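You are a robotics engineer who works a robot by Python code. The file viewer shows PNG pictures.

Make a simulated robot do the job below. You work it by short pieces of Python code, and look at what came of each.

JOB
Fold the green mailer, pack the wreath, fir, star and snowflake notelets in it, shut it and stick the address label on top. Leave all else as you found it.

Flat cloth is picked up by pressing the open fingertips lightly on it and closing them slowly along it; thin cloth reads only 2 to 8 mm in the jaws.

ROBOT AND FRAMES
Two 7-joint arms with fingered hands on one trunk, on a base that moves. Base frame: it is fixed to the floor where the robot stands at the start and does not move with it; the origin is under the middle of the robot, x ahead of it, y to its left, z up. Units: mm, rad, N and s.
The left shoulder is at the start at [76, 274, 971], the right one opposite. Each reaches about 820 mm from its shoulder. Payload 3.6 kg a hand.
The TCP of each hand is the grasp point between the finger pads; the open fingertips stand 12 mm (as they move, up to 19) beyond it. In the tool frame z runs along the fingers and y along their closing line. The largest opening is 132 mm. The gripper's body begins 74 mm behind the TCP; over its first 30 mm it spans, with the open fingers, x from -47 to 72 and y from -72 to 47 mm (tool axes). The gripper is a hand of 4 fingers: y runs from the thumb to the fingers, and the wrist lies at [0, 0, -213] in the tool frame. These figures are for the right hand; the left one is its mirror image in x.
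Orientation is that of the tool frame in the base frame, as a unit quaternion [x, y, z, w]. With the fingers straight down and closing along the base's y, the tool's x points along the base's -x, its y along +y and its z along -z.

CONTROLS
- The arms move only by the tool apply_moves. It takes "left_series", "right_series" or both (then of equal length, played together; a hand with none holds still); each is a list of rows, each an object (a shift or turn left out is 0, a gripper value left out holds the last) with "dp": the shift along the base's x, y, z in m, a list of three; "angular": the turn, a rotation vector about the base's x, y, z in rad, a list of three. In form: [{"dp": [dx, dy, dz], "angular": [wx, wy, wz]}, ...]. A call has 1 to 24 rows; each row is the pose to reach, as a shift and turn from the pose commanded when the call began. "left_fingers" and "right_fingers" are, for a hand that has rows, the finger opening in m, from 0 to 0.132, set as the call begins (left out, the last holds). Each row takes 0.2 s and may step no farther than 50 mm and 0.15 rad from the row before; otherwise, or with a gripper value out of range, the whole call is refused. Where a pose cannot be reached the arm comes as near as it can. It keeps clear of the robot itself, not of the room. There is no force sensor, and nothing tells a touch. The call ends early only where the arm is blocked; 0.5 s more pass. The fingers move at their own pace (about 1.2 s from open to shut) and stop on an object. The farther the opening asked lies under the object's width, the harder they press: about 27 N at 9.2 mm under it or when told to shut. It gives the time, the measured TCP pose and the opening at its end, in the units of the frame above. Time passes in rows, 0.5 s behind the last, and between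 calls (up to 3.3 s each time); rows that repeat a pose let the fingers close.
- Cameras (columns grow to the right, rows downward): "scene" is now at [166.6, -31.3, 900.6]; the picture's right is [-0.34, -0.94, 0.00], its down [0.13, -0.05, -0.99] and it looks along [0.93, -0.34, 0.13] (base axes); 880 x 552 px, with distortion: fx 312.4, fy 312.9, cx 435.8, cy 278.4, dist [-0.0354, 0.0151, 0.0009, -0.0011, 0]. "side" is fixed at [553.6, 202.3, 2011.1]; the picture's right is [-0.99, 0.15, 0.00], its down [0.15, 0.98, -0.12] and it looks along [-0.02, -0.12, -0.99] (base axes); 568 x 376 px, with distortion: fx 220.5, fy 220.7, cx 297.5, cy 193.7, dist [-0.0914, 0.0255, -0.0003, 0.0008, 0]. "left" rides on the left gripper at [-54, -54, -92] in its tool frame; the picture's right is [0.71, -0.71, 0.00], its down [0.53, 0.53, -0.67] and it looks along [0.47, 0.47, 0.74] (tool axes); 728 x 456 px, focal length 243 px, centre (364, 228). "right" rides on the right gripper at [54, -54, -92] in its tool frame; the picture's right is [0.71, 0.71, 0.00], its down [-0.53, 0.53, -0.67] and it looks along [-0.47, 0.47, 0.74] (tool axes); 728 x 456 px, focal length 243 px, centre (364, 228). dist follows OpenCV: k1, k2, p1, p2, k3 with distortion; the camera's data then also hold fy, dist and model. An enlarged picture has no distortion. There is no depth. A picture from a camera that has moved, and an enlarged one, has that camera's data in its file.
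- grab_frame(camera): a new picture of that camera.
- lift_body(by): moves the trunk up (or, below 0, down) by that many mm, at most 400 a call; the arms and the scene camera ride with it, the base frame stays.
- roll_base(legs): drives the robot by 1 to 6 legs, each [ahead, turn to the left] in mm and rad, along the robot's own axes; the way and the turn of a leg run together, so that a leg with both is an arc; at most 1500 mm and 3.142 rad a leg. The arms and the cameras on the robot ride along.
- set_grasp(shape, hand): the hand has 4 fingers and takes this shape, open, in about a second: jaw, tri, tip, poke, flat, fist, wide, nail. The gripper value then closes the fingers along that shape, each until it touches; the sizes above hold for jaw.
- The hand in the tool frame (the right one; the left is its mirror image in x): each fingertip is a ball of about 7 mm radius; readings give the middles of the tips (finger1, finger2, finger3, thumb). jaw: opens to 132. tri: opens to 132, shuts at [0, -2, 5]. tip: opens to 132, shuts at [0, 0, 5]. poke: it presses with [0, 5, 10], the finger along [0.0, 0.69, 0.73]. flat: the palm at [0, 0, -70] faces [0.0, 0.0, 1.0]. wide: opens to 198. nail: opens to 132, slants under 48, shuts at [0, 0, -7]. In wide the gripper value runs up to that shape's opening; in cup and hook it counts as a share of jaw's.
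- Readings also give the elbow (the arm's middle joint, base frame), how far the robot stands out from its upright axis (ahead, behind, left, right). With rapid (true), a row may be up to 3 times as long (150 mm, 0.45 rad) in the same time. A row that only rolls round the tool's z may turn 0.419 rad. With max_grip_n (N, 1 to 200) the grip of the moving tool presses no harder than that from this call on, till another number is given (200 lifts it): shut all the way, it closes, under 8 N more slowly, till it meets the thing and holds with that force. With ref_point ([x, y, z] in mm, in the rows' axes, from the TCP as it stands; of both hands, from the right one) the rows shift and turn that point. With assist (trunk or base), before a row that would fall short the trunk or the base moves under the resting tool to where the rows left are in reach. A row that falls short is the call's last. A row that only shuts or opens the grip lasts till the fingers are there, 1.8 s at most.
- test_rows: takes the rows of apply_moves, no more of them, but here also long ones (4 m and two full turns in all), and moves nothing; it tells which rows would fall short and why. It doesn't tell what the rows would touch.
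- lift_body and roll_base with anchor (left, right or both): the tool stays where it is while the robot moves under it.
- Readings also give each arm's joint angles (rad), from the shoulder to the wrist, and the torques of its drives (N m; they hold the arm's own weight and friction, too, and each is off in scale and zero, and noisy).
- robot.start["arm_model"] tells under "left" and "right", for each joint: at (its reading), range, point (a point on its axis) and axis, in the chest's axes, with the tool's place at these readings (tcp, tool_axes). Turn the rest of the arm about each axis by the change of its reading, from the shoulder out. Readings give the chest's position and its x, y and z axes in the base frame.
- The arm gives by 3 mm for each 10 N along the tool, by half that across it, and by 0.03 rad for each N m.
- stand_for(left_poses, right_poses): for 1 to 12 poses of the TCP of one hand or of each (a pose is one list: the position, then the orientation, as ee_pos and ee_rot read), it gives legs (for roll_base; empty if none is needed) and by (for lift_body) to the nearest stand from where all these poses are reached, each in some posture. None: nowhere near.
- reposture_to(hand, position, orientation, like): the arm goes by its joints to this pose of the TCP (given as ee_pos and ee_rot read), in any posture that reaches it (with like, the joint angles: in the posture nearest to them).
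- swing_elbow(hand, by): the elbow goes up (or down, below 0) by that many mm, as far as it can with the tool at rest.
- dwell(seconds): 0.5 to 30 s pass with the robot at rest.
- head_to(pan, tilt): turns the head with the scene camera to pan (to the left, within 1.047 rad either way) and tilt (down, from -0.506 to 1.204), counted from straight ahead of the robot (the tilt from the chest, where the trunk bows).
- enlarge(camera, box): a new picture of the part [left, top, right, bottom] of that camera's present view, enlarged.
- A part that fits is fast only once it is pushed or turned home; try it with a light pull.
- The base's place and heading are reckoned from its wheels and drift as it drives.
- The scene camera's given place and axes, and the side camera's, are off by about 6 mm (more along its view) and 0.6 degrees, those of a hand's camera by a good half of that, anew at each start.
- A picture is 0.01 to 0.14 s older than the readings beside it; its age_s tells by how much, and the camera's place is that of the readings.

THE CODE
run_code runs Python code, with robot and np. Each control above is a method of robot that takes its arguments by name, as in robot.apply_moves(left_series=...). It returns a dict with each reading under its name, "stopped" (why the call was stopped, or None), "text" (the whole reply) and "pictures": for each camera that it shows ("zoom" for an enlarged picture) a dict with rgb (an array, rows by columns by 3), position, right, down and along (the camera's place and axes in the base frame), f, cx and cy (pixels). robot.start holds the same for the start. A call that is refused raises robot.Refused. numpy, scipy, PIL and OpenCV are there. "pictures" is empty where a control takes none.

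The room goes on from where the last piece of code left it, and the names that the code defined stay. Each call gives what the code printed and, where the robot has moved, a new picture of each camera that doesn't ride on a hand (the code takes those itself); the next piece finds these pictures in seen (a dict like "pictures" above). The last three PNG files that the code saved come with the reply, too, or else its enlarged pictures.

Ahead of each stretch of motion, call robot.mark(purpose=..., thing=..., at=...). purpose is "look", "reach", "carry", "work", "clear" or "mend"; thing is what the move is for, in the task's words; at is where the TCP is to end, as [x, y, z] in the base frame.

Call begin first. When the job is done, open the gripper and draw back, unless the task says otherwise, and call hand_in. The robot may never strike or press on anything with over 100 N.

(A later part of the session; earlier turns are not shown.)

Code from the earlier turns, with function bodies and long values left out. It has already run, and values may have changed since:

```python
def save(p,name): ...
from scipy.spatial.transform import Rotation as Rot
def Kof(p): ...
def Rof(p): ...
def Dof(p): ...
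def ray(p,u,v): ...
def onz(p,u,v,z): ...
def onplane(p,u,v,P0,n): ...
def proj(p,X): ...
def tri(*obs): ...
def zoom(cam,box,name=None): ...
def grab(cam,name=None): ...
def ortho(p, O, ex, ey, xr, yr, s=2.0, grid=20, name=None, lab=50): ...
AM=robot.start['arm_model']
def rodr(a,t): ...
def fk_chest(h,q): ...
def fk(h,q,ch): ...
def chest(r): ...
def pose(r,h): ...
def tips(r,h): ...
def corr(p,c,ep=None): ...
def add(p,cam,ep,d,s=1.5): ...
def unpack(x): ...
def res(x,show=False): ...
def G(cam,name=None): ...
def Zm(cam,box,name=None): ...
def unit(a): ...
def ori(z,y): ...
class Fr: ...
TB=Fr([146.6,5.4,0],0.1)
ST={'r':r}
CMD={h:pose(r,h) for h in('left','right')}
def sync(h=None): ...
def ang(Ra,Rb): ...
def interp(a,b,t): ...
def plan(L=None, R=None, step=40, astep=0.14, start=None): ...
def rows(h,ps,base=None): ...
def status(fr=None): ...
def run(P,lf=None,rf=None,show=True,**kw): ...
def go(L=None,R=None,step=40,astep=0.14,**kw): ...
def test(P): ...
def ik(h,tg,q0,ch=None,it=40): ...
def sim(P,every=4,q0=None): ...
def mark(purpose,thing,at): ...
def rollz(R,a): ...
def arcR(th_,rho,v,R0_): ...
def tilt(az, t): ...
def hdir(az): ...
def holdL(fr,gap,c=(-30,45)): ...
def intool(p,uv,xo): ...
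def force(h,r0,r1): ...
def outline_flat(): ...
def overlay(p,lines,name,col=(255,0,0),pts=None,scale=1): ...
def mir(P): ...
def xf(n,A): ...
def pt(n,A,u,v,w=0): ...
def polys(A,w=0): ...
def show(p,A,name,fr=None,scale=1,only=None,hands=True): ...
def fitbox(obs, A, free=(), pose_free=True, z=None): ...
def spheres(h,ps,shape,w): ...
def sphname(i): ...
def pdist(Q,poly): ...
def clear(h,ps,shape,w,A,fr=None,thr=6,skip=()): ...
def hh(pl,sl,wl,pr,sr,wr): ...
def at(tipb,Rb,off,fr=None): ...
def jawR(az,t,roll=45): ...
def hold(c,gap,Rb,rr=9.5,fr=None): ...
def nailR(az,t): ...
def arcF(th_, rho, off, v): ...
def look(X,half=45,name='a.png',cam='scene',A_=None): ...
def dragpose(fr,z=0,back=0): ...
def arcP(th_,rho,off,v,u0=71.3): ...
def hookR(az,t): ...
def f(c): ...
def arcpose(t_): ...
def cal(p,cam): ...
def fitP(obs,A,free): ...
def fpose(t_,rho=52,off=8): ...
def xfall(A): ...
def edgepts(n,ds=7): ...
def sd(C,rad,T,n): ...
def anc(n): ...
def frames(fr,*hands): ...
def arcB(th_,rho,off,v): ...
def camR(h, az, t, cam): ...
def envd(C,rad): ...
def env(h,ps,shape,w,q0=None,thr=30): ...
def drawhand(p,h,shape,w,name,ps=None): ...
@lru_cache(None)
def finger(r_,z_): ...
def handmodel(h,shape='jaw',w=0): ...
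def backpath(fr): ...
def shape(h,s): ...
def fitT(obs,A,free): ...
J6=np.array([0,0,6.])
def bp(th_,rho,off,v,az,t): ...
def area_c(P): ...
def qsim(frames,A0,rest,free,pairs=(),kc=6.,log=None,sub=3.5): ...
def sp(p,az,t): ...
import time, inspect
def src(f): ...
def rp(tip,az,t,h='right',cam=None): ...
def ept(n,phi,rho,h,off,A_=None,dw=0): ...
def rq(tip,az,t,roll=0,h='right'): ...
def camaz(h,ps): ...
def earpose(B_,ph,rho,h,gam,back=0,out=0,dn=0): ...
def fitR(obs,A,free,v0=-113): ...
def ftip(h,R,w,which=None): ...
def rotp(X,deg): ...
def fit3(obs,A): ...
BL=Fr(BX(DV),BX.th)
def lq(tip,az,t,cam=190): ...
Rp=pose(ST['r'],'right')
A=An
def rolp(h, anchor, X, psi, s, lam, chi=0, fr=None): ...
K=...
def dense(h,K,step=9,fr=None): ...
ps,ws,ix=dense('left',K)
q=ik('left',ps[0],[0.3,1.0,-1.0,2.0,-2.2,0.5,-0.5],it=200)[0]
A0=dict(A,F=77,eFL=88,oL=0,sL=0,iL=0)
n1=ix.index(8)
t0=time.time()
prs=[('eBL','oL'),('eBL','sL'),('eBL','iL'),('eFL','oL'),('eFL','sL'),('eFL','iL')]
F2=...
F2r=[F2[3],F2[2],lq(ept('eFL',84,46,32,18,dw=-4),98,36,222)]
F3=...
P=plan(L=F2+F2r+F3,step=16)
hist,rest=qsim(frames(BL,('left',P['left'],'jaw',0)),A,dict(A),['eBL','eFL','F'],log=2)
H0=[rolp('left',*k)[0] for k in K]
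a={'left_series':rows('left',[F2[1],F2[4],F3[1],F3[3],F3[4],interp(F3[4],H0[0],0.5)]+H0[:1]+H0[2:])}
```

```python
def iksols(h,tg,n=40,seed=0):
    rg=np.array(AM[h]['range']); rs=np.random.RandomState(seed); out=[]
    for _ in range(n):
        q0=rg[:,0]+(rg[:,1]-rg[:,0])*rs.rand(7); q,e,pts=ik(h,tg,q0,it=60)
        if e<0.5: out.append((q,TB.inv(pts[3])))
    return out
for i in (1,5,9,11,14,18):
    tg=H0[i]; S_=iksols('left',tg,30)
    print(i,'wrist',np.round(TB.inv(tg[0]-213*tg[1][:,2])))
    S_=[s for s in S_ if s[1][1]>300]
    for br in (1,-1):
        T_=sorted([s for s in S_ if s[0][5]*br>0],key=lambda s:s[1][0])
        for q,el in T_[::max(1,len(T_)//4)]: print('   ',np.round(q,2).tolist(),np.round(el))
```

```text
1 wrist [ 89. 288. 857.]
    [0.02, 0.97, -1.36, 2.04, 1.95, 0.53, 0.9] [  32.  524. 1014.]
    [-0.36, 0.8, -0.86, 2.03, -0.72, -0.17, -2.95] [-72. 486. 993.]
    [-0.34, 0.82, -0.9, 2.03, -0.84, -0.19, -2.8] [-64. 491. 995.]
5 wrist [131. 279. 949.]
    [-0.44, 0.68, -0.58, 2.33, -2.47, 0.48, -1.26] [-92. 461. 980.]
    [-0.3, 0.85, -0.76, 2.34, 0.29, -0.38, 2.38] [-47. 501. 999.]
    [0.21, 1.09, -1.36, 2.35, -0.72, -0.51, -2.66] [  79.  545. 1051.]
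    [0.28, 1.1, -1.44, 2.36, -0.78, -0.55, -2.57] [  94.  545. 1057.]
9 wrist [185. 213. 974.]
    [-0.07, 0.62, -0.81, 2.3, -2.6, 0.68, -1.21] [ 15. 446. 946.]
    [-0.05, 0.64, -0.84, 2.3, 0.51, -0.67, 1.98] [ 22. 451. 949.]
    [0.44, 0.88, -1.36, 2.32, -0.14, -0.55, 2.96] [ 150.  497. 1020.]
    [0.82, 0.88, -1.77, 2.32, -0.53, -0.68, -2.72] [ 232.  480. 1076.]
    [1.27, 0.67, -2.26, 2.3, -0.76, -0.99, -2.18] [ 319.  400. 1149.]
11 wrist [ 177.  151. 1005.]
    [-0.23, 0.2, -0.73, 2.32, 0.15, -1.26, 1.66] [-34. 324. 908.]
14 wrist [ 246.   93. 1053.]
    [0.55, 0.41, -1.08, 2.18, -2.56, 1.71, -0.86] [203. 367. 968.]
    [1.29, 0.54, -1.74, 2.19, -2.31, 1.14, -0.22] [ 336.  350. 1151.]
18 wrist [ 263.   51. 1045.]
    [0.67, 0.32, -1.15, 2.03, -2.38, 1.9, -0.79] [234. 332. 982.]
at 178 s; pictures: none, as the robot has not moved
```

```python
def ikE(h,tg,q0,sw,it=60):
    # unconstrained IK with the elbow at swivel angle sw (deg; 0 = straight out to the side, + = up/forward)
    ch=chest(ST['r']); q=np.array(q0,float)
    for _ in range(it):
        p,R,pts,ax=fk(h,q,ch)
        def swv(pts):
            a=unit(pts[5]-pts[1]); side=TB.R@np.array([0,1 if h=='left' else -1,0.]); b=unit(side-a*(side@a)); c=np.cross(b,a)*(-1 if h=='left' else 1); d=pts[3]-pts[1]
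            return np.arctan2(d@c,d@b)
        s0=swv(pts); Js=np.array([(swv(fk(h,q+1e-4*np.eye(7)[k],ch)[2])-s0)/1e-4 if k<4 else 0 for k in range(7)])
        e=np.r_[(tg[0]-p)/200,Rot.from_matrix(tg[1]@R.T).as_rotvec(),np.radians(sw)-s0]
        if np.linalg.norm(e)<2e-3: break
        J=np.vstack([np.cross(ax,p-pts).T/200,ax.T,Js]); dq=np.linalg.solve(J.T@J+1e-4*np.eye(7),J.T@e); q=q+dq*min(1,0.4/max(abs(dq).max(),1e-9))
    return q,np.linalg.norm(e),pts
wrap=lambda a:(a+np.pi)%(2*np.pi)-np.pi
def sweep(h,tg,q0,sws=(-30,-10,10,30,50)):
    for sw in sws:
        q,e,pts=ikE(h,tg,q0,sw); q=q.copy()
        if q[5]<0: q[4]+=np.pi; q[5]*=-1; q[6]+=np.pi
        q[4]=wrap(q[4]); q[6]=wrap(q[6])
        print('   sw',sw,np.round(q,2).tolist(),'| alt q5 %.2f q7 %.2f'%(wrap(q[4]+np.pi),wrap(q[6]+np.pi)),np.round(TB.inv(pts[3])),'' if e<0.01 else 'FAIL')
qn=np.array(ST['r']['left_joint angles'])
for name,tg in [('now',CMD['left'])]+[('K%d'%i,H0[i]) for i in (1,4,6,9,11,12,14,18)]+[('Fpush',F3[3])]:
    print(name); sweep('left',tg,qn)
```

```text
now
   sw -30 [0.51, 0.63, -0.78, 2.0, -2.14, 1.35, -2.14] | alt q5 1.01 q7 1.00 [194. 435. 996.] 
   sw -10 [0.74, 0.8, -1.08, 2.01, -2.03, 1.09, -1.98] | alt q5 1.11 q7 1.16 [ 237.  463. 1062.] 
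   sw 10 [1.04, 0.89, -1.45, 2.01, -1.96, 0.81, -1.82] | alt q5 1.18 q7 1.32 [ 278.  463. 1135.] 
   sw 30 [1.37, 0.86, -1.85, 2.01, -1.96, 0.52, -1.63] | alt q5 1.18 q7 1.51 [ 312.  435. 1206.] 
   sw 50 [1.64, 0.74, -2.19, 2.0, -2.17, 0.24, -1.24] | alt q5 0.97 q7 1.91 [ 335.  382. 1267.] 
K1
   sw -30 [-0.33, 0.82, -0.91, 2.03, 2.27, 0.2, 0.37] | alt q5 -0.87 q7 -2.77 [-61. 493. 995.] 
   sw -10 [-0.03, 0.96, -1.29, 2.04, 1.96, 0.48, 0.86] | alt q5 -1.19 q7 -2.28 [  17.  522. 1011.] 
   sw 10 [0.32, 0.98, -1.72, 2.04, 1.94, 0.77, 1.06] | alt q5 -1.20 q7 -2.08 [ 102.  522. 1027.] 
   sw 30 [0.64, 0.88, -2.12, 2.04, 2.0, 1.06, 1.22] | alt q5 -1.14 q7 -1.92 [ 182.  493. 1039.] 
   sw 50 [0.87, 0.68, -2.44, 2.03, 2.1, 1.34, 1.37] | alt q5 -1.04 q7 -1.77 [ 246.  438. 1048.] 
K4
   sw -30 [-0.3, 0.88, -0.83, 2.29, 3.02, 0.35, -0.32] | alt q5 -0.12 q7 2.82 [ -49.  507. 1006.] 
   sw -10 [0.02, 1.05, -1.21, 2.3, 2.43, 0.5, 0.44] | alt q5 -0.71 q7 -2.70 [  34.  539. 1034.] 
   sw 10 [0.42, 1.09, -1.69, 2.3, 2.2, 0.75, 0.83] | alt q5 -0.94 q7 -2.31 [ 123.  539. 1062.] 
   sw 30 [0.8, 0.98, -2.13, 2.29, 2.14, 1.03, 1.08] | alt q5 -1.00 q7 -2.07 [ 208.  507. 1087.] 
   sw 50 [1.06, 0.77, -2.45, 2.28, 2.17, 1.3, 1.28] | alt q5 -0.97 q7 -1.87 [ 276.  448. 1105.] 
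K6
   sw -30 [-0.16, 0.86, -0.79, 2.31, -2.45, 0.38, -1.15] | alt q5 0.69 q7 1.99 [ -8. 505. 994.] 
   sw -10 [0.14, 1.04, -1.15, 2.32, 2.95, 0.29, -0.12] | alt q5 -0.19 q7 3.02 [  69.  536. 1035.] 
   sw 10 [0.54, 1.1, -1.62, 2.32, 2.28, 0.47, 0.69] | alt q5 -0.86 q7 -2.46 [ 153.  537. 1079.] 
   sw 30 [0.93, 1.01, -2.07, 2.32, 2.09, 0.75, 1.03] | alt q5 -1.05 q7 -2.11 [ 232.  504. 1119.] 
   sw 50 [1.21, 0.81, -2.41, 2.3, 2.06, 1.04, 1.24] | alt q5 -1.08 q7 -1.91 [ 295.  445. 1149.] 
K9
   sw -30 [0.0, 0.68, -0.9, 2.3, -2.69, 0.63, -1.05] | alt q5 0.45 q7 2.09 [ 38. 462. 957.] 
   sw -10 [0.29, 0.84, -1.2, 2.31, -3.08, 0.55, -0.47] | alt q5 0.07 q7 2.67 [114. 493. 999.] 
   sw 10 [0.63, 0.9, -1.57, 2.32, 2.78, 0.6, 0.15] | alt q5 -0.36 q7 -3.00 [ 192.  493. 1048.] 
   sw 30 [0.97, 0.84, -1.94, 2.31, 2.51, 0.76, 0.61] | alt q5 -0.63 q7 -2.53 [ 263.  462. 1100.] 
   sw 50 [1.25, 0.69, -2.24, 2.3, 2.39, 0.97, 0.95] | alt q5 -0.75 q7 -2.19 [ 317.  404. 1147.] 
K11
   sw -30 [0.11, 0.5, -1.01, 2.33, -3.02, 1.19, -0.96] | alt q5 0.13 q7 2.18 [ 69. 409. 930.] 
   sw -10 [0.38, 0.63, -1.25, 2.34, -3.06, 1.15, -0.61] | alt q5 0.08 q7 2.53 [147. 437. 969.] 
   sw 10 [0.68, 0.68, -1.53, 2.34, -3.12, 1.14, -0.25] | alt q5 0.02 q7 2.89 [ 222.  437. 1020.] 
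   sw 30 [0.99, 0.65, -1.82, 2.34, 3.09, 1.14, 0.11] | alt q5 -0.05 q7 -3.03 [ 286.  409. 1080.] 
   sw 50 [1.27, 0.54, -2.08, 2.34, 3.04, 1.17, 0.47] | alt q5 -0.10 q7 -2.67 [ 332.  356. 1139.] 
K12
   sw -30 [0.2, 0.43, -1.02, 2.32, -2.97, 1.42, -0.99] | alt q5 0.17 q7 2.15 [ 98. 389. 928.] 
   sw -10 [0.46, 0.57, -1.25, 2.32, -2.93, 1.35, -0.67] | alt q5 0.21 q7 2.47 [174. 416. 971.] 
   sw 10 [0.76, 0.62, -1.51, 2.33, -2.92, 1.28, -0.34] | alt q5 0.22 q7 2.80 [ 244.  416. 1027.] 
   sw 30 [1.06, 0.6, -1.78, 2.33, -2.94, 1.22, -0.0] | alt q5 0.20 q7 3.14 [ 302.  389. 1092.] 
   sw 50 [1.34, 0.5, -2.03, 2.32, -2.97, 1.15, 0.34] | alt q5 0.17 q7 -2.80 [ 341.  338. 1157.] 
K14
   sw -30 [0.44, 0.34, -0.99, 2.18, -2.63, 1.78, -0.98] | alt q5 0.51 q7 2.17 [176. 354. 947.] 
   sw -10 [0.69, 0.48, -1.21, 2.19, -2.47, 1.6, -0.71] | alt q5 0.67 q7 2.43 [ 240.  379. 1002.] 
   sw 10 [0.97, 0.55, -1.46, 2.19, -2.37, 1.39, -0.47] | alt q5 0.77 q7 2.67 [ 294.  378. 1070.] 
   sw 30 [1.26, 0.54, -1.72, 2.19, -2.32, 1.16, -0.24] | alt q5 0.82 q7 2.90 [ 334.  354. 1144.] 
   sw 50 [1.54, 0.46, -1.97, 2.19, -2.32, 0.93, 0.01] | alt q5 0.82 q7 -3.14 [ 353.  307. 1215.] 
K18
   sw -30 [0.51, 0.23, -1.02, 2.02, -2.55, 2.03, -0.96] | alt q5 0.59 q7 2.18 [193. 315. 949.] 
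   sw -10 [0.75, 0.35, -1.22, 2.03, -2.31, 1.83, -0.72] | alt q5 0.83 q7 2.42 [ 254.  337. 1001.] 
   sw 10 [1.01, 0.42, -1.45, 2.03, -2.13, 1.59, -0.53] | alt q5 1.01 q7 2.61 [ 304.  337. 1066.] 
   sw 30 [1.28, 0.42, -1.69, 2.03, -2.0, 1.32, -0.39] | alt q5 1.14 q7 2.75 [ 339.  315. 1138.] 
   sw 50 [1.54, 0.35, -1.92, 2.03, -1.9, 1.04, -0.27] | alt q5 1.25 q7 2.88 [ 354.  273. 1208.] 
Fpush
   sw -30 [0.2, 0.43, -1.03, 2.37, -2.86, 1.51, -1.71] | alt q5 0.28 q7 1.43 [100. 388. 928.] 
   sw -10 [0.47, 0.56, -1.25, 2.38, -2.81, 1.41, -1.4] | alt q5 0.33 q7 1.74 [176. 414. 971.] 
   sw 10 [0.77, 0.62, -1.5, 2.38, -2.8, 1.3, -1.08] | alt q5 0.34 q7 2.06 [ 247.  414. 1030.] 
   sw 30 [1.07, 0.6, -1.77, 2.38, -2.83, 1.19, -0.75] | alt q5 0.31 q7 2.39 [ 304.  388. 1096.] 
   sw 50 [1.36, 0.5, -2.01, 2.38, -2.89, 1.1, -0.41] | alt q5 0.25 q7 2.74 [ 342.  338. 1163.]
at 178 s; pictures: none, as the robot has not moved
```

```python
def rolp(h,anchor,X,psi,s,lam,chi=0,fr=None,cam='b'):
    ps,la,ch=np.radians([psi,lam,chi]); e=np.array([0,np.cos(ps),np.sin(ps)]); z0=np.array([0,-np.sin(ps),np.cos(ps)]); U=np.array([1.,0,0])
    z=np.cos(la)*z0+np.sin(la)*U; f=-np.cos(la)*U+np.sin(la)*z0; Q=rodr([0,0,1],ch); e,z,f=Q@e,Q@z,Q@f
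    c=np.array(X,float)+s*({'O':0.5,'I':-0.5}[anchor[0]]*e+{'B':0.5,'F':-0.5}[anchor[1]]*f)
    tp={k:c+s*(a*e+b*f)/2 for k,a,b in [('OB',-1,-1),('IB',1,-1),('OF',-1,1),('IF',1,1)]}
    cd={'b':-f,'f':f,'i':e,'o':-e}[cam]
    if h=='right': M=np.array([1,-1,1.]); c,cd,z=c*M,cd*M,z*M
    R=rollz(ori(z,-cd),np.radians(-45 if h=='right' else 45))
    return at(c,R,[0,0,5.2],fr or BL),s*np.sqrt(2)-13.2,tp
F2=[lq(ept('eFL',ph,rho,h,off,dw=dw),az,t,cam) for ph,rho,h,off,dw,az,t,cam in [(68,50,26,24,0,100,40,222),(92,48,23,14,0,98,42,220),(116,48,23,14,-1,90,36,218),(136,50,23,14,-3,76,30,214),(150,51,23,14,-5,62,26,212),(160,51,23,14,-6,54,25,210)]]
F2r=[F2[3],F2[2],lq(ept('eFL',84,46,32,18,dw=-4),96,36,222)]
F3=[lq([-88,150,50],94,34,226),lq([-128,125,52],88,34,228),lq([-127,92,52],86,34,228),lq([-99,88,52],86,34,228),lq([-122,105,54],88,35,230),lq([-150,170,60],92,38,232)]
for w in F3: print(np.round(BL.inv(w[0]+w[1]@J6)),clear('left',w,'jaw',0,dict(A,F=61,eFL=88),fr=BL,thr=8))
P=plan(L=F2+F2r+F3,step=[20,18,16,14,12,10,16,16,18,25,25,20,10,14,30])
q=env('left',P['left'],'jaw',0,thr=50); print(len(P['left']),q)
hist,rest=qsim(frames(BL,('left',P['left'],'jaw',0)),A,dict(A),['eBL','eFL','F'],log=3)
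print(max(h['eFL'] for h in hist),max(h['F'] for h in hist))
test(P)
```

```text
[-88. 150.  50.] []
[-128.  125.   52.] []
[-127.   92.   52.] ['F:f29 0', 'eFL:f28 7']
[-99.  88.  52.] ['F:f310 -8', 'eFL:f38 -7']
[-122.  105.   54.] ['F:f29 -1', 'eFL:f29 1']
[-150.  170.   60.] []
left ik err 8.8 joint margins [1.6, 0.95, 0.63, 0.01, 0.01, 1.13, 1.14] {'table': '27@13 f311'}
35 [ 1.   1.1 -1.9  2.5 -2.9  0.6 -1. ]
0 {'eBL': 101, 'eFL': 72, 'F': 67} []
3 {'eBL': 101, 'eFL': 72, 'F': 67} []
6 {'eBL': 101, 'eFL': 93, 'F': 67} ['eFL:f19 0.6']
9 {'eBL': 101, 'eFL': 126, 'F': 64} ['eFL:f110 1.2']
12 {'eBL': 101, 'eFL': 148, 'F': 62} ['eFL:th10 1.5']
15 {'eBL': 101, 'eFL': 135, 'F': 64} ['eFL:f110 1.2']
18 {'eBL': 101, 'eFL': 101, 'F': 67} ['eFL:f19 0.3']
21 {'eBL': 101, 'eFL': 90, 'F': 67} []
24 {'eBL': 101, 'eFL': 90, 'F': 67} []
27 {'eBL': 101, 'eFL': 90, 'F': 84} ['F:f27 3.2']
30 {'eBL': 101, 'eFL': 90, 'F': 77} ['F:f28 1.1']
33 {'eBL': 101, 'eFL': 90, 'F': 67} []
34 {'eBL': 101, 'eFL': 90, 'F': 67} []
158.42520336154394 92.69539355596984
left hand would fall short: row 18 (row 18: joint 4, 5 at its end (1 is at the shoulder); short by 25.0 mm and 0.017 rad; the last pose is in reach with the trunk moved by 50.0 mm; with assist the robot looks for a place from which the rows are in reach)
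left fingertips at the last pose, as now bent (base frame): [[315.0, 135.0, 868.0], [319.0, 140.0, 865.0], [314.0, 144.0, 861.0], [311.0, 138.0, 864.0]]
at 178 s; pictures: scene, side
```

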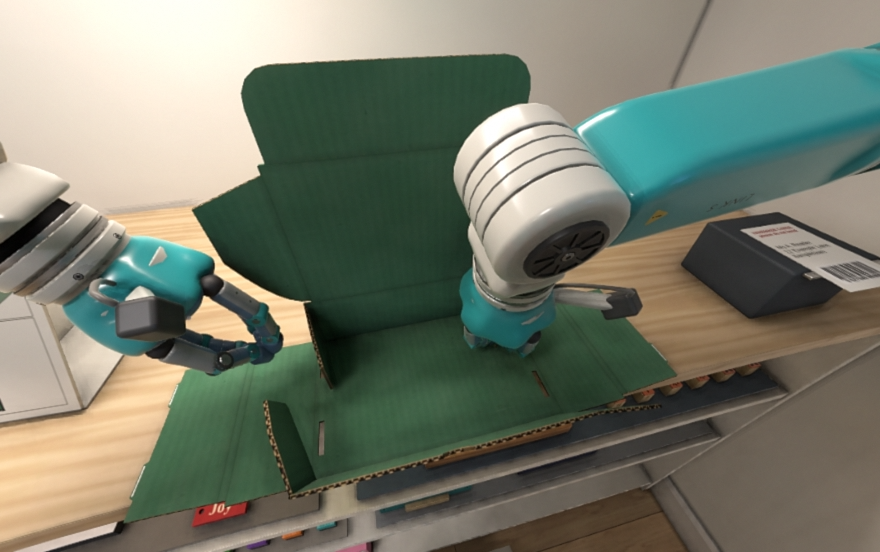

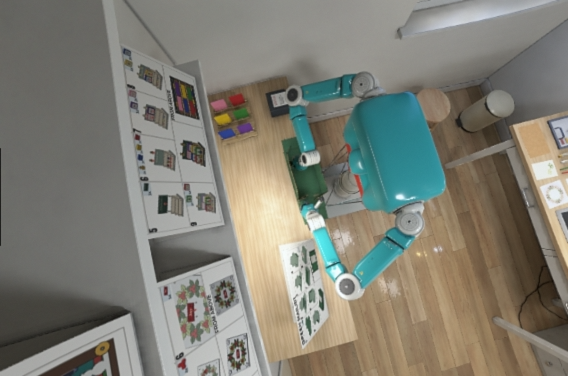

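```python
mark('work','left front ear of the mailer',F2[-1][0])
r=go(L=F2+F2r,step=[20,18,16,14,12,10,16,16,18])
p=G('scene'); show(p,dict(A,F=62,eFL=90),'s1.png',scale=2)
```

```text
L tcp [-48.9 138.   54.3] err [-0.4 -0.9  2.1] aerr 0.006 w 0.1 q [1.04, 0.95, -1.65, 2.28, -2.41, 0.64, -1.47] elb [ 269.5  476.5 1135.7]
   tau [8.24, 4.98, 3.14, -0.19, -0.05, -0.51, 0.19]
R tcp [ 27.2 -85.6  11.4] err [ 1.1  0.  10.6] aerr 0.016 w 4.1 q [0.94, 0.58, -1.44, 2.0, -2.5, 1.64, 2.86] elb [ 291.1 -388.6 1062. ]
   tau [3.25, 2.05, -3.24, -0.93, 2.07, -0.55, 0.02]
t 182.1 chest [150.1, 4.7, 1211.0] stopped None
at 182 s; pictures: scene, side, s1.png
```

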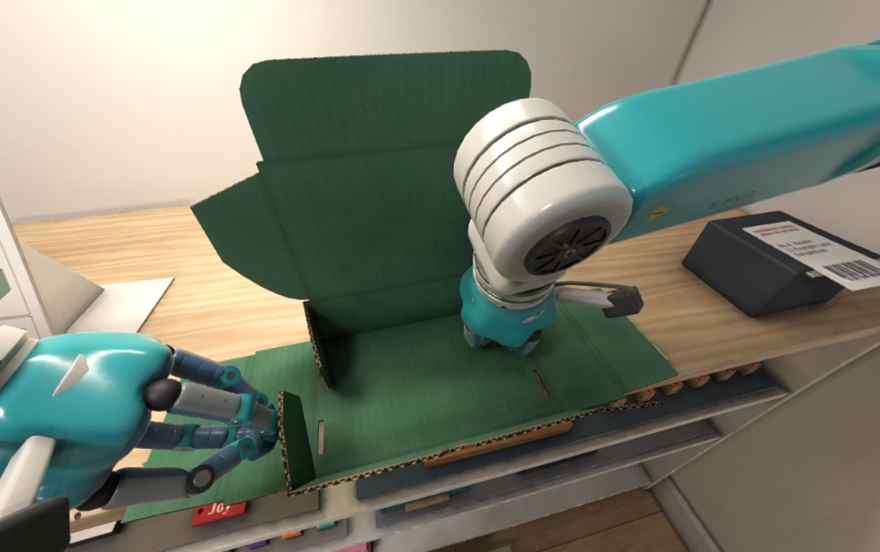

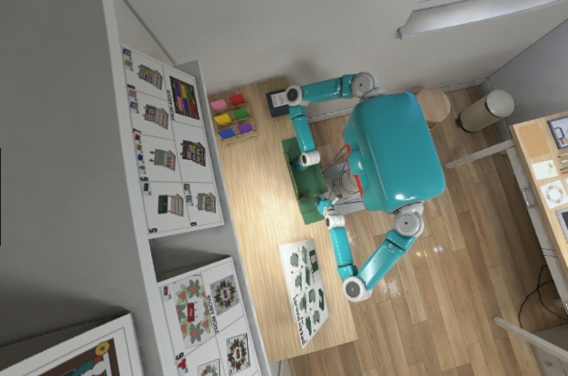

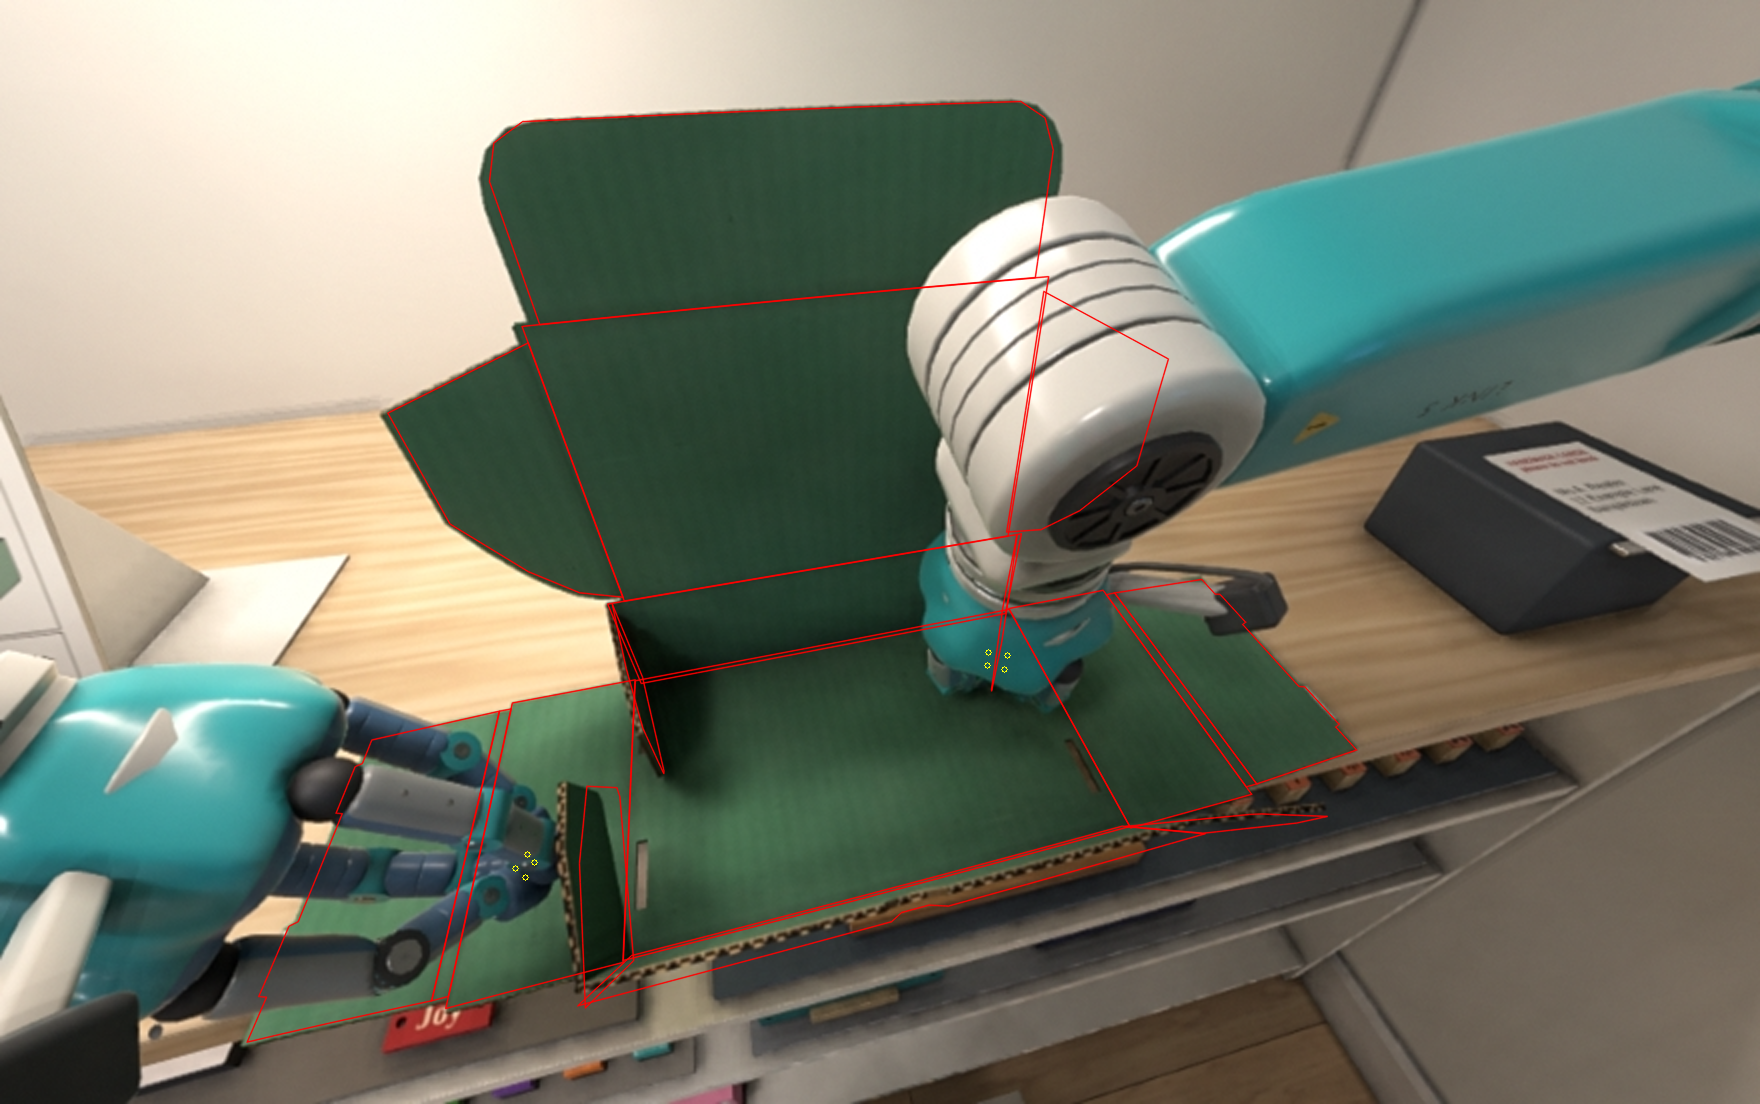

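```python
A=dict(A,F=66,eFL=82)
F3=[lq([-88,150,48],94,34,226),lq([-122,126,48],88,34,228),lq([-122,96,48],86,34,228),lq([-103,92,48],86,34,228),lq([-118,112,48],88,35,230),lq([-124,165,44],90,38,232)]
P=plan(L=F3,step=[25,25,20,7,12,28])
hist,rest=qsim(frames(BL,('left',P['left'],'jaw',0)),A,dict(A),['eFL','F'],log=2)
print(max(h['F'] for h in hist))
print(robot.test_rows(left_series=rows('left',P['left']))['text'])
```

```text
0 {'eFL': 82, 'F': 67} []
2 {'eFL': 82, 'F': 67} []
4 {'eFL': 82, 'F': 67} []
6 {'eFL': 82, 'F': 80} ['F:f27 1.5']
8 {'eFL': 82, 'F': 92} ['F:f27 2.3']
10 {'eFL': 82, 'F': 78} ['F:f27 1.8']
12 {'eFL': 82, 'F': 67} []
13 {'eFL': 82, 'F': 67} []
91.92460425362437
every row is in reach
left fingertips at the last pose, as now bent (base frame): [[342.0, 133.0, 853.0], [345.0, 138.0, 849.0], [341.0, 142.0, 845.0], [337.0, 137.0, 848.0]]
at 182 s; pictures: scene, side
```

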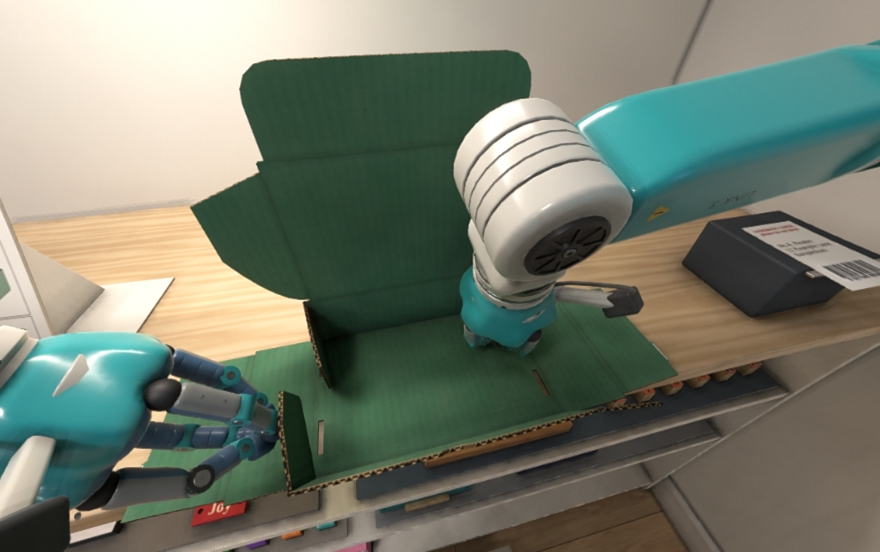

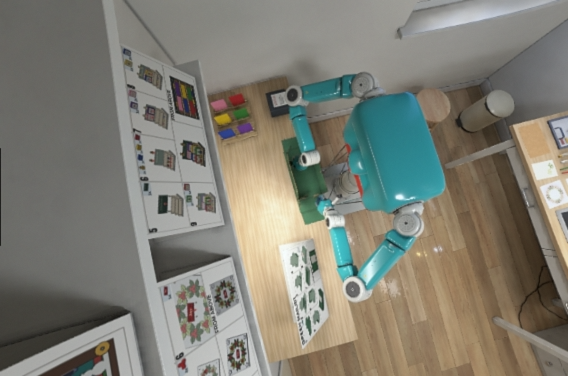

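```python
F3=[lq([-88,150,48],94,34,226),lq([-122,126,48],88,34,228),lq([-120,98,48],86,34,228),lq([-112,94,48],86,34,228),lq([-123,120,48],88,35,230),lq([-125,160,44],90,38,232)]
mark('work','front wall of the mailer',F3[3][0])
r=go(L=F3,step=[25,25,15,5,12,22])
p=G('scene'); show(p,dict(A,F=77,eFL=82),'s1.png',scale=2)
```

```text
L tcp [-126.5  165.6   48.9] err [-1.  -0.8  0.2] aerr 0.005 w 0.1 q [0.84, 1.06, -1.66, 2.44, -2.56, 0.65, -1.32] elb [ 219.3  515.  1118.1]
   tau [5.55, 5.71, 2.21, 1.22, -0.16, -0.36, 0.26]
R tcp [ 27.3 -85.6  11.4] err [ 1.2  0.  10.6] aerr 0.016 w 4.1 q [0.94, 0.58, -1.44, 2.0, -2.5, 1.64, 2.86] elb [ 290.4 -388.8 1062.7]
   tau [3.04, 2.07, -3.13, -1.2, 2.11, -0.53, -0.02]
t 185.2 chest [150.8, 4.5, 1212.7] stopped None
at 185 s; pictures: scene, side, s1.png
```

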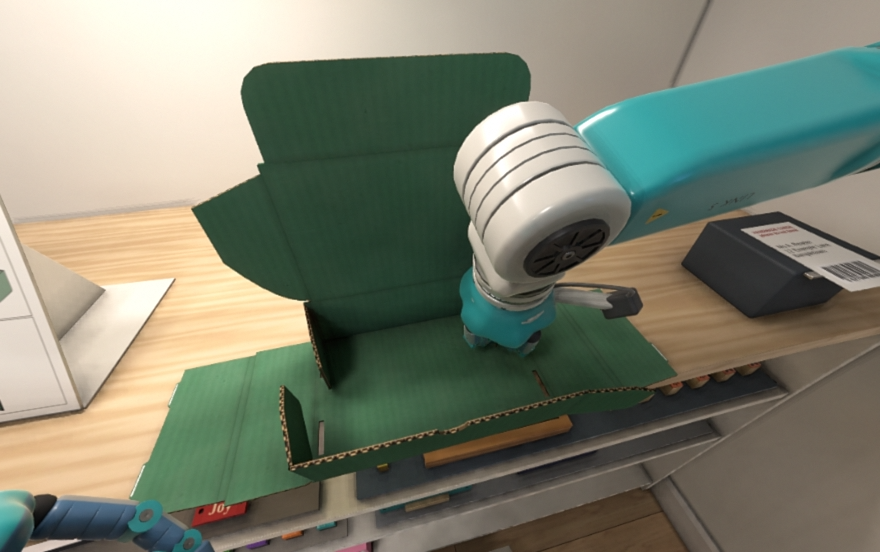

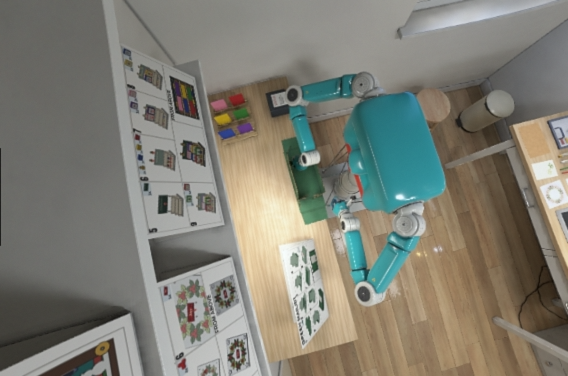

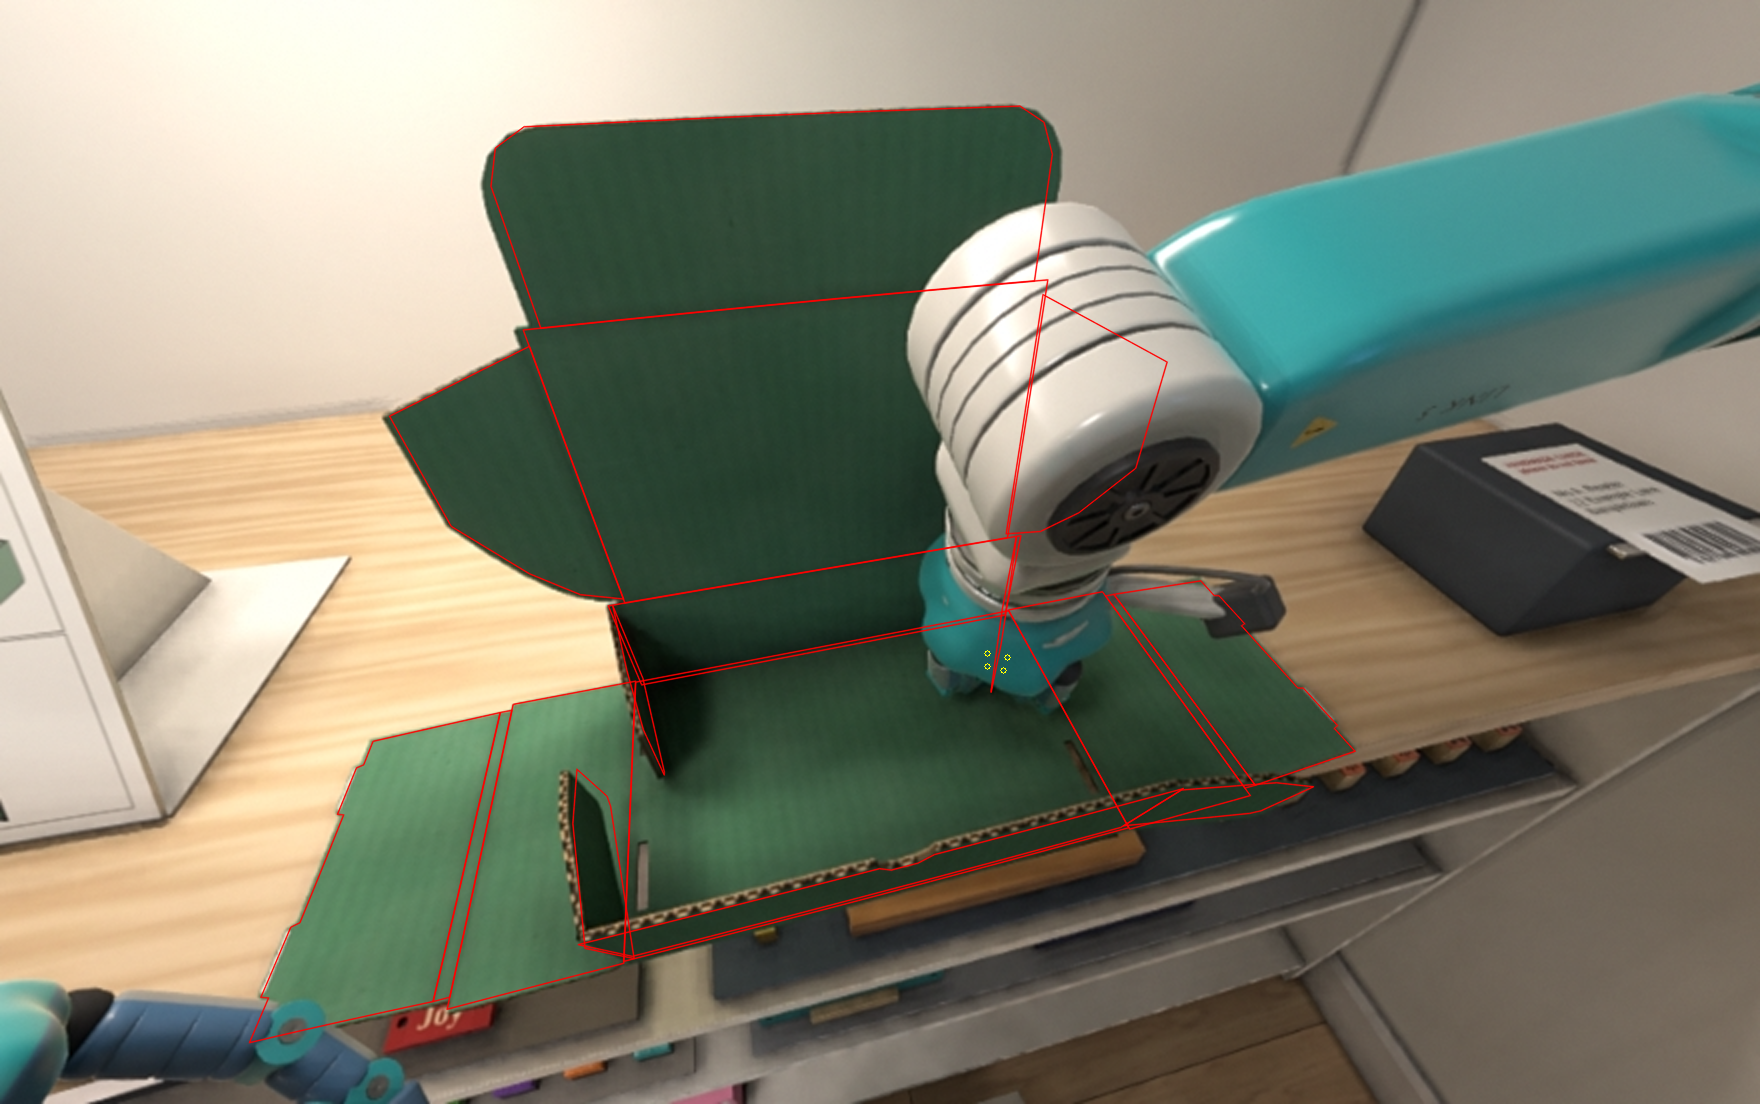

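```python
A=dict(A,F=80,eFL=80)
Kp=('IB',(-100,232,-10),118,76,0,45)
Hp=rolp('left',*Kp)[0]
qn=np.array(ST['r']['left_joint angles'])
for sw in (-10,0,10):
    q,e,pts=ikE('left',Hp,[0.1,1.0,-1.4,2.0,-1.2,-0.5,-0.7],sw); print(sw,np.round(q,2),e,TB.inv(pts[3]))
qT=ikE('left',Hp,[0.1,1.0,-1.4,2.0,-1.2,-0.5,-0.7],0)[0]
ch=chest(ST['r'])
for f in np.linspace(0,1,11):
    p_,R_,pts,_=fk('left',qn+(qT-qn)*f,ch); C,rad=spheres('left',(p_,R_),'jaw',0)
    print(round(f,1),np.round(BL.inv(p_)),clear('left',(p_,R_),'jaw',0,A,fr=BL,thr=25,skip=('table',)),{k:int(v.min()) for k,v in envd(C,rad).items() if v.min()<50},'cam',np.round(TB.inv(C[52])))
H0=[rolp('left',*k)[0] for k in K]
ps,ws,ix=dense('left',[Kp]+K)
env('left',ps,'jaw',ws,q0=qT,thr=40)
print(min((int(hh(w,'jaw',w_,Rp,'jaw',4).split()[-1]),i) for i,(w,w_) in enumerate(zip(ps,ws))))
print([ (i,[c for c in clear('left',w,'jaw',w_,A,fr=BL,thr=10,skip=('table','oL','sL','iL','F','eFL','eBL','base'))]) for i,(w,w_) in enumerate(zip(ps,ws)) if clear('left',w,'jaw',w_,A,fr=BL,thr=10,skip=('table','oL','sL','iL','F','eFL','eBL','base'))])
```

```text
-10 [-0.1  1.  -1.3  2.1 -1.3 -0.5 -0.6] 0.0005924350475426025 [  -5.9  529.6 1024.6]
0 [ 0.1  1.  -1.5  2.1 -1.3 -0.7 -0.6] 0.00030771318161875556 [  38.   533.5 1028.4]
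10 [ 0.2  1.  -1.8  2.1 -1.3 -0.8 -0.5] 2.3368098418644113e-06 [  81.9  529.7 1031.4]
0.0 [-126.  162.   51.] [] {} cam [146. 122. 969.]
0.1 [-154.  151.   48.] [] {} cam [145. 116. 975.]
0.2 [-174.  140.   49.] [] {} cam [153. 113. 980.]
0.3 [-185.  131.   53.] [] {} cam [166. 116. 979.]
0.4 [-187.  124.   56.] [] {} cam [183. 123. 972.]
0.5 [-181.  122.   55.] [] {} cam [200. 138. 957.]
0.6 [-171.  126.   49.] [] {} cam [214. 158. 935.]
0.7 [-158.  138.   36.] [] {} cam [221. 185. 907.]
0.8 [-147.  158.   16.] [] {} cam [220. 217. 875.]
0.9 [-141.  185.  -11.] [] {} cam [207. 252. 841.]
1.0 [-143.  221.  -41.] [] {} cam [183. 290. 808.]
left ik err 0.2 joint margins [1.23, 0.75, 0.69, 0.16, 1.56, 0.81, 1.13] {'table': '1@7 th11'}
(49, 47)
[]
at 185 s; pictures: none, as the robot has not moved
```

```python
def repo(h,ps,like):
    r=robot.reposture_to(hand=h,position=[float(x) for x in ps[0]],orientation=[float(x) for x in Rot.from_matrix(ps[1]).as_quat()],like=[float(x) for x in like]); ST['r']=r; CMD[h]=ps; status(); return r
mark('reach','left side wall of the mailer',Hp[0])
try:
    r=repo('left',Hp,qT)
except robot.Refused as e:
    print('refused',e)
```

```text
L tcp [-143.5  224.1  -40.5] err [-0.2  0.4  0.6] aerr 0.005 w 0.1 q [0.03, 1.03, -1.49, 2.09, -1.33, -0.64, -0.57] elb [  30.4  532.6 1028.1]
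   tau [-0.1, 7.87, 0.02, 2.02, -0.4, -0.16, 0.15]
R tcp [ 27.3 -85.6  11.3] err [ 1.2  0.  10.5] aerr 0.016 w 4.1 q [0.94, 0.58, -1.44, 2.0, -2.5, 1.64, 2.86] elb [ 290.4 -388.8 1062.7]
   tau [2.84, 2.32, -3.37, -1.25, 2.18, -0.66, -0.06]
t 188.0 chest [150.5, 4.5, 1212.5] stopped None
at 188 s; pictures: scene, side
```

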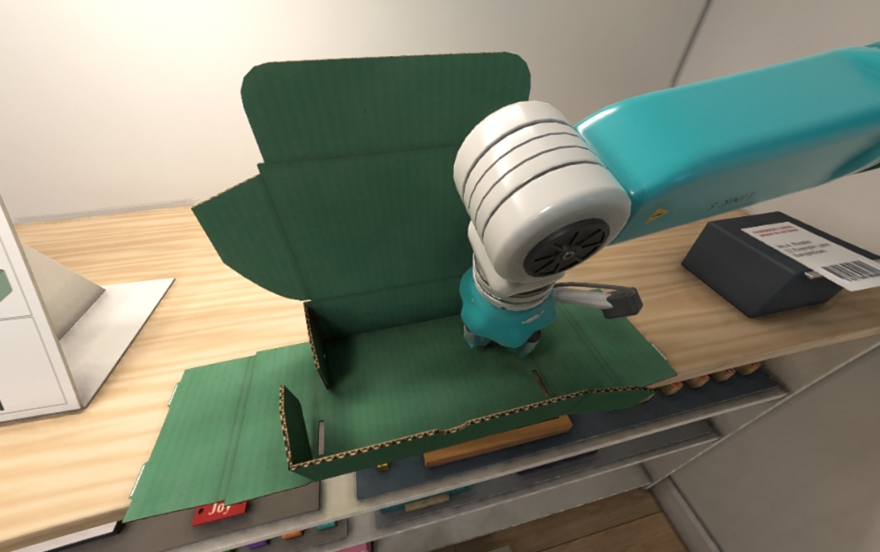

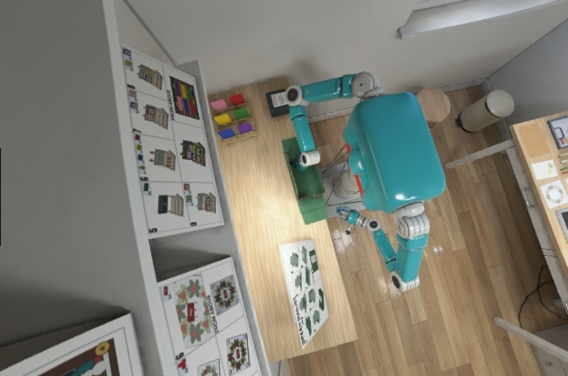

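```python
print(robot.test_rows(left_series=rows('left',H0))['text'])
pl=G('left'); show(pl,A,'l1.png',scale=2,fr=BL)
```

```text
every row is in reach
left fingertips at the last pose, as now bent (base frame): [[406.0, 95.0, 828.0], [399.0, 93.0, 828.0], [399.0, 85.0, 827.0], [406.0, 88.0, 826.0]]
at 188 s; pictures: scene, side, l1.png
```

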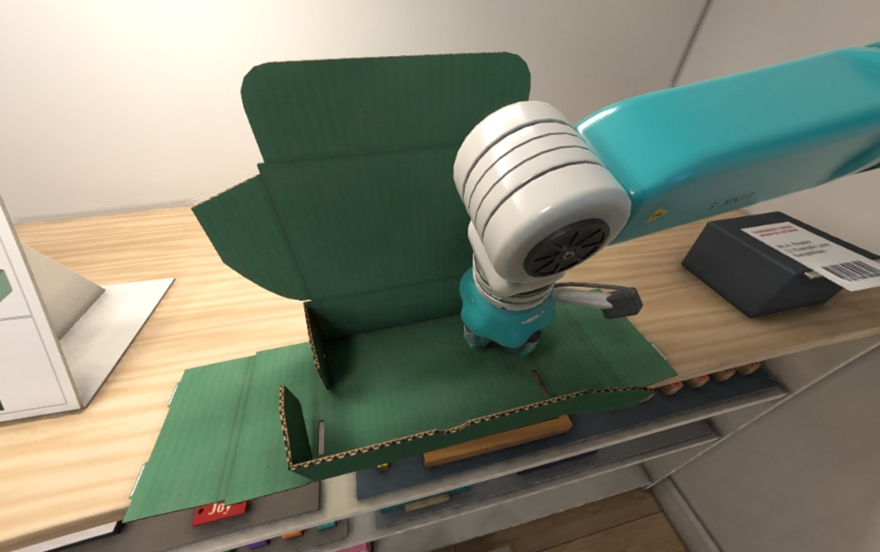

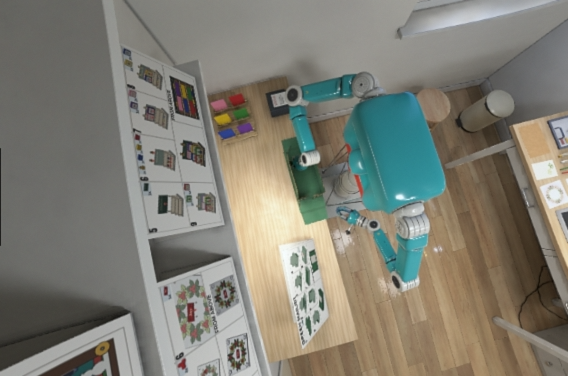

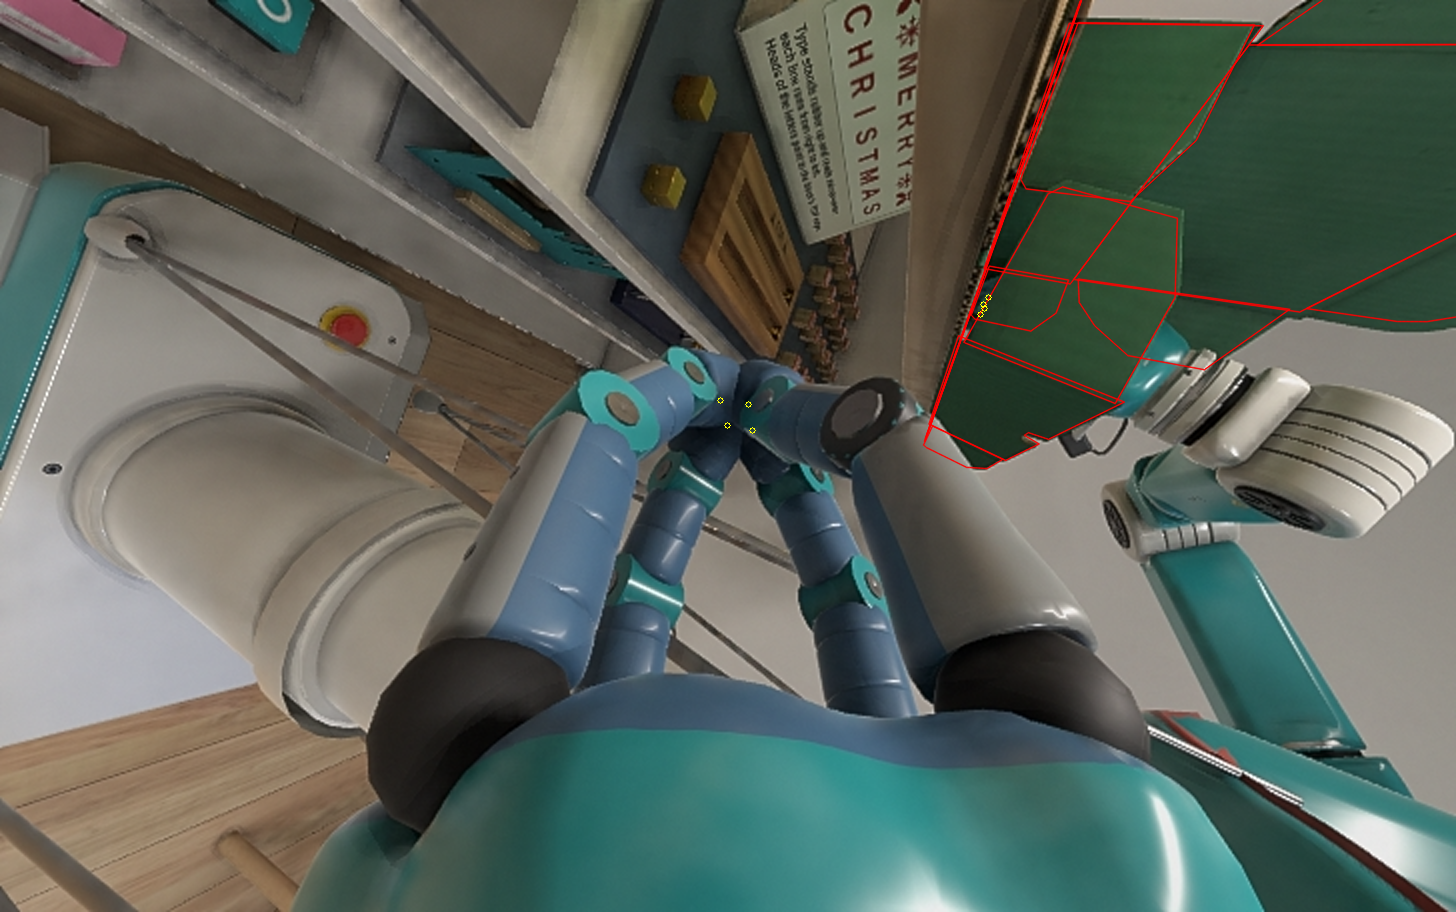

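```python
K1=[('IB',(-84,224,-24),118,76,0,45),('IB',(-63,222,-24),118,76,0,45),('IB',(-62,222,3),118,76,0,45),('IB',(-57,221,14),118,76,0,45),('IB',(-48,219,28),118,76,0,45)]
W=[rolp('left',*k)[0] for k in K1]
mark('work','left side wall of the mailer',W[-1][0])
r=run(plan(L=W,step=[7,10,10,10,10]),lf=94.3)
print(BL.inv(tips(r,'left')))
A2=dict(A,oL=15,sL=13,iL=13)
p=G('scene'); show(p,A2,'s1.png',scale=2)
pl=G('left'); show(pl,A2,'l1.png',scale=2,fr=BL)
```

```text
L tcp [-90.1 211.6  -2.6] err [1.1 0.9 0.5] aerr 0.010 w 93.5 q [0.16, 1.06, -1.46, 2.21, -1.03, -0.64, -0.76] elb [  67.   538.2 1042.7]
   tau [2.38, 6.71, 1.75, 2.21, -0.55, -0.21, 0.16]
R tcp [ 28.5 -84.5  11.8] err [ 2.3  1.2 11. ] aerr 0.019 w 4.1 q [0.94, 0.58, -1.44, 1.99, -2.5, 1.64, 2.86] elb [ 290.4 -388.8 1062.7]
   tau [2.04, 2.28, -4.23, -1.12, 2.46, -0.38, -0.28]
t 191.2 chest [150.6, 4.8, 1212.5] stopped None
[[ -73.   244.2  -38.2]
 [-126.2  191.4  -38.3]
 [-101.   166.8   28.9]
 [ -47.2  220.    29.2]]
at 191 s; pictures: scene, side, s1.png, l1.png
```

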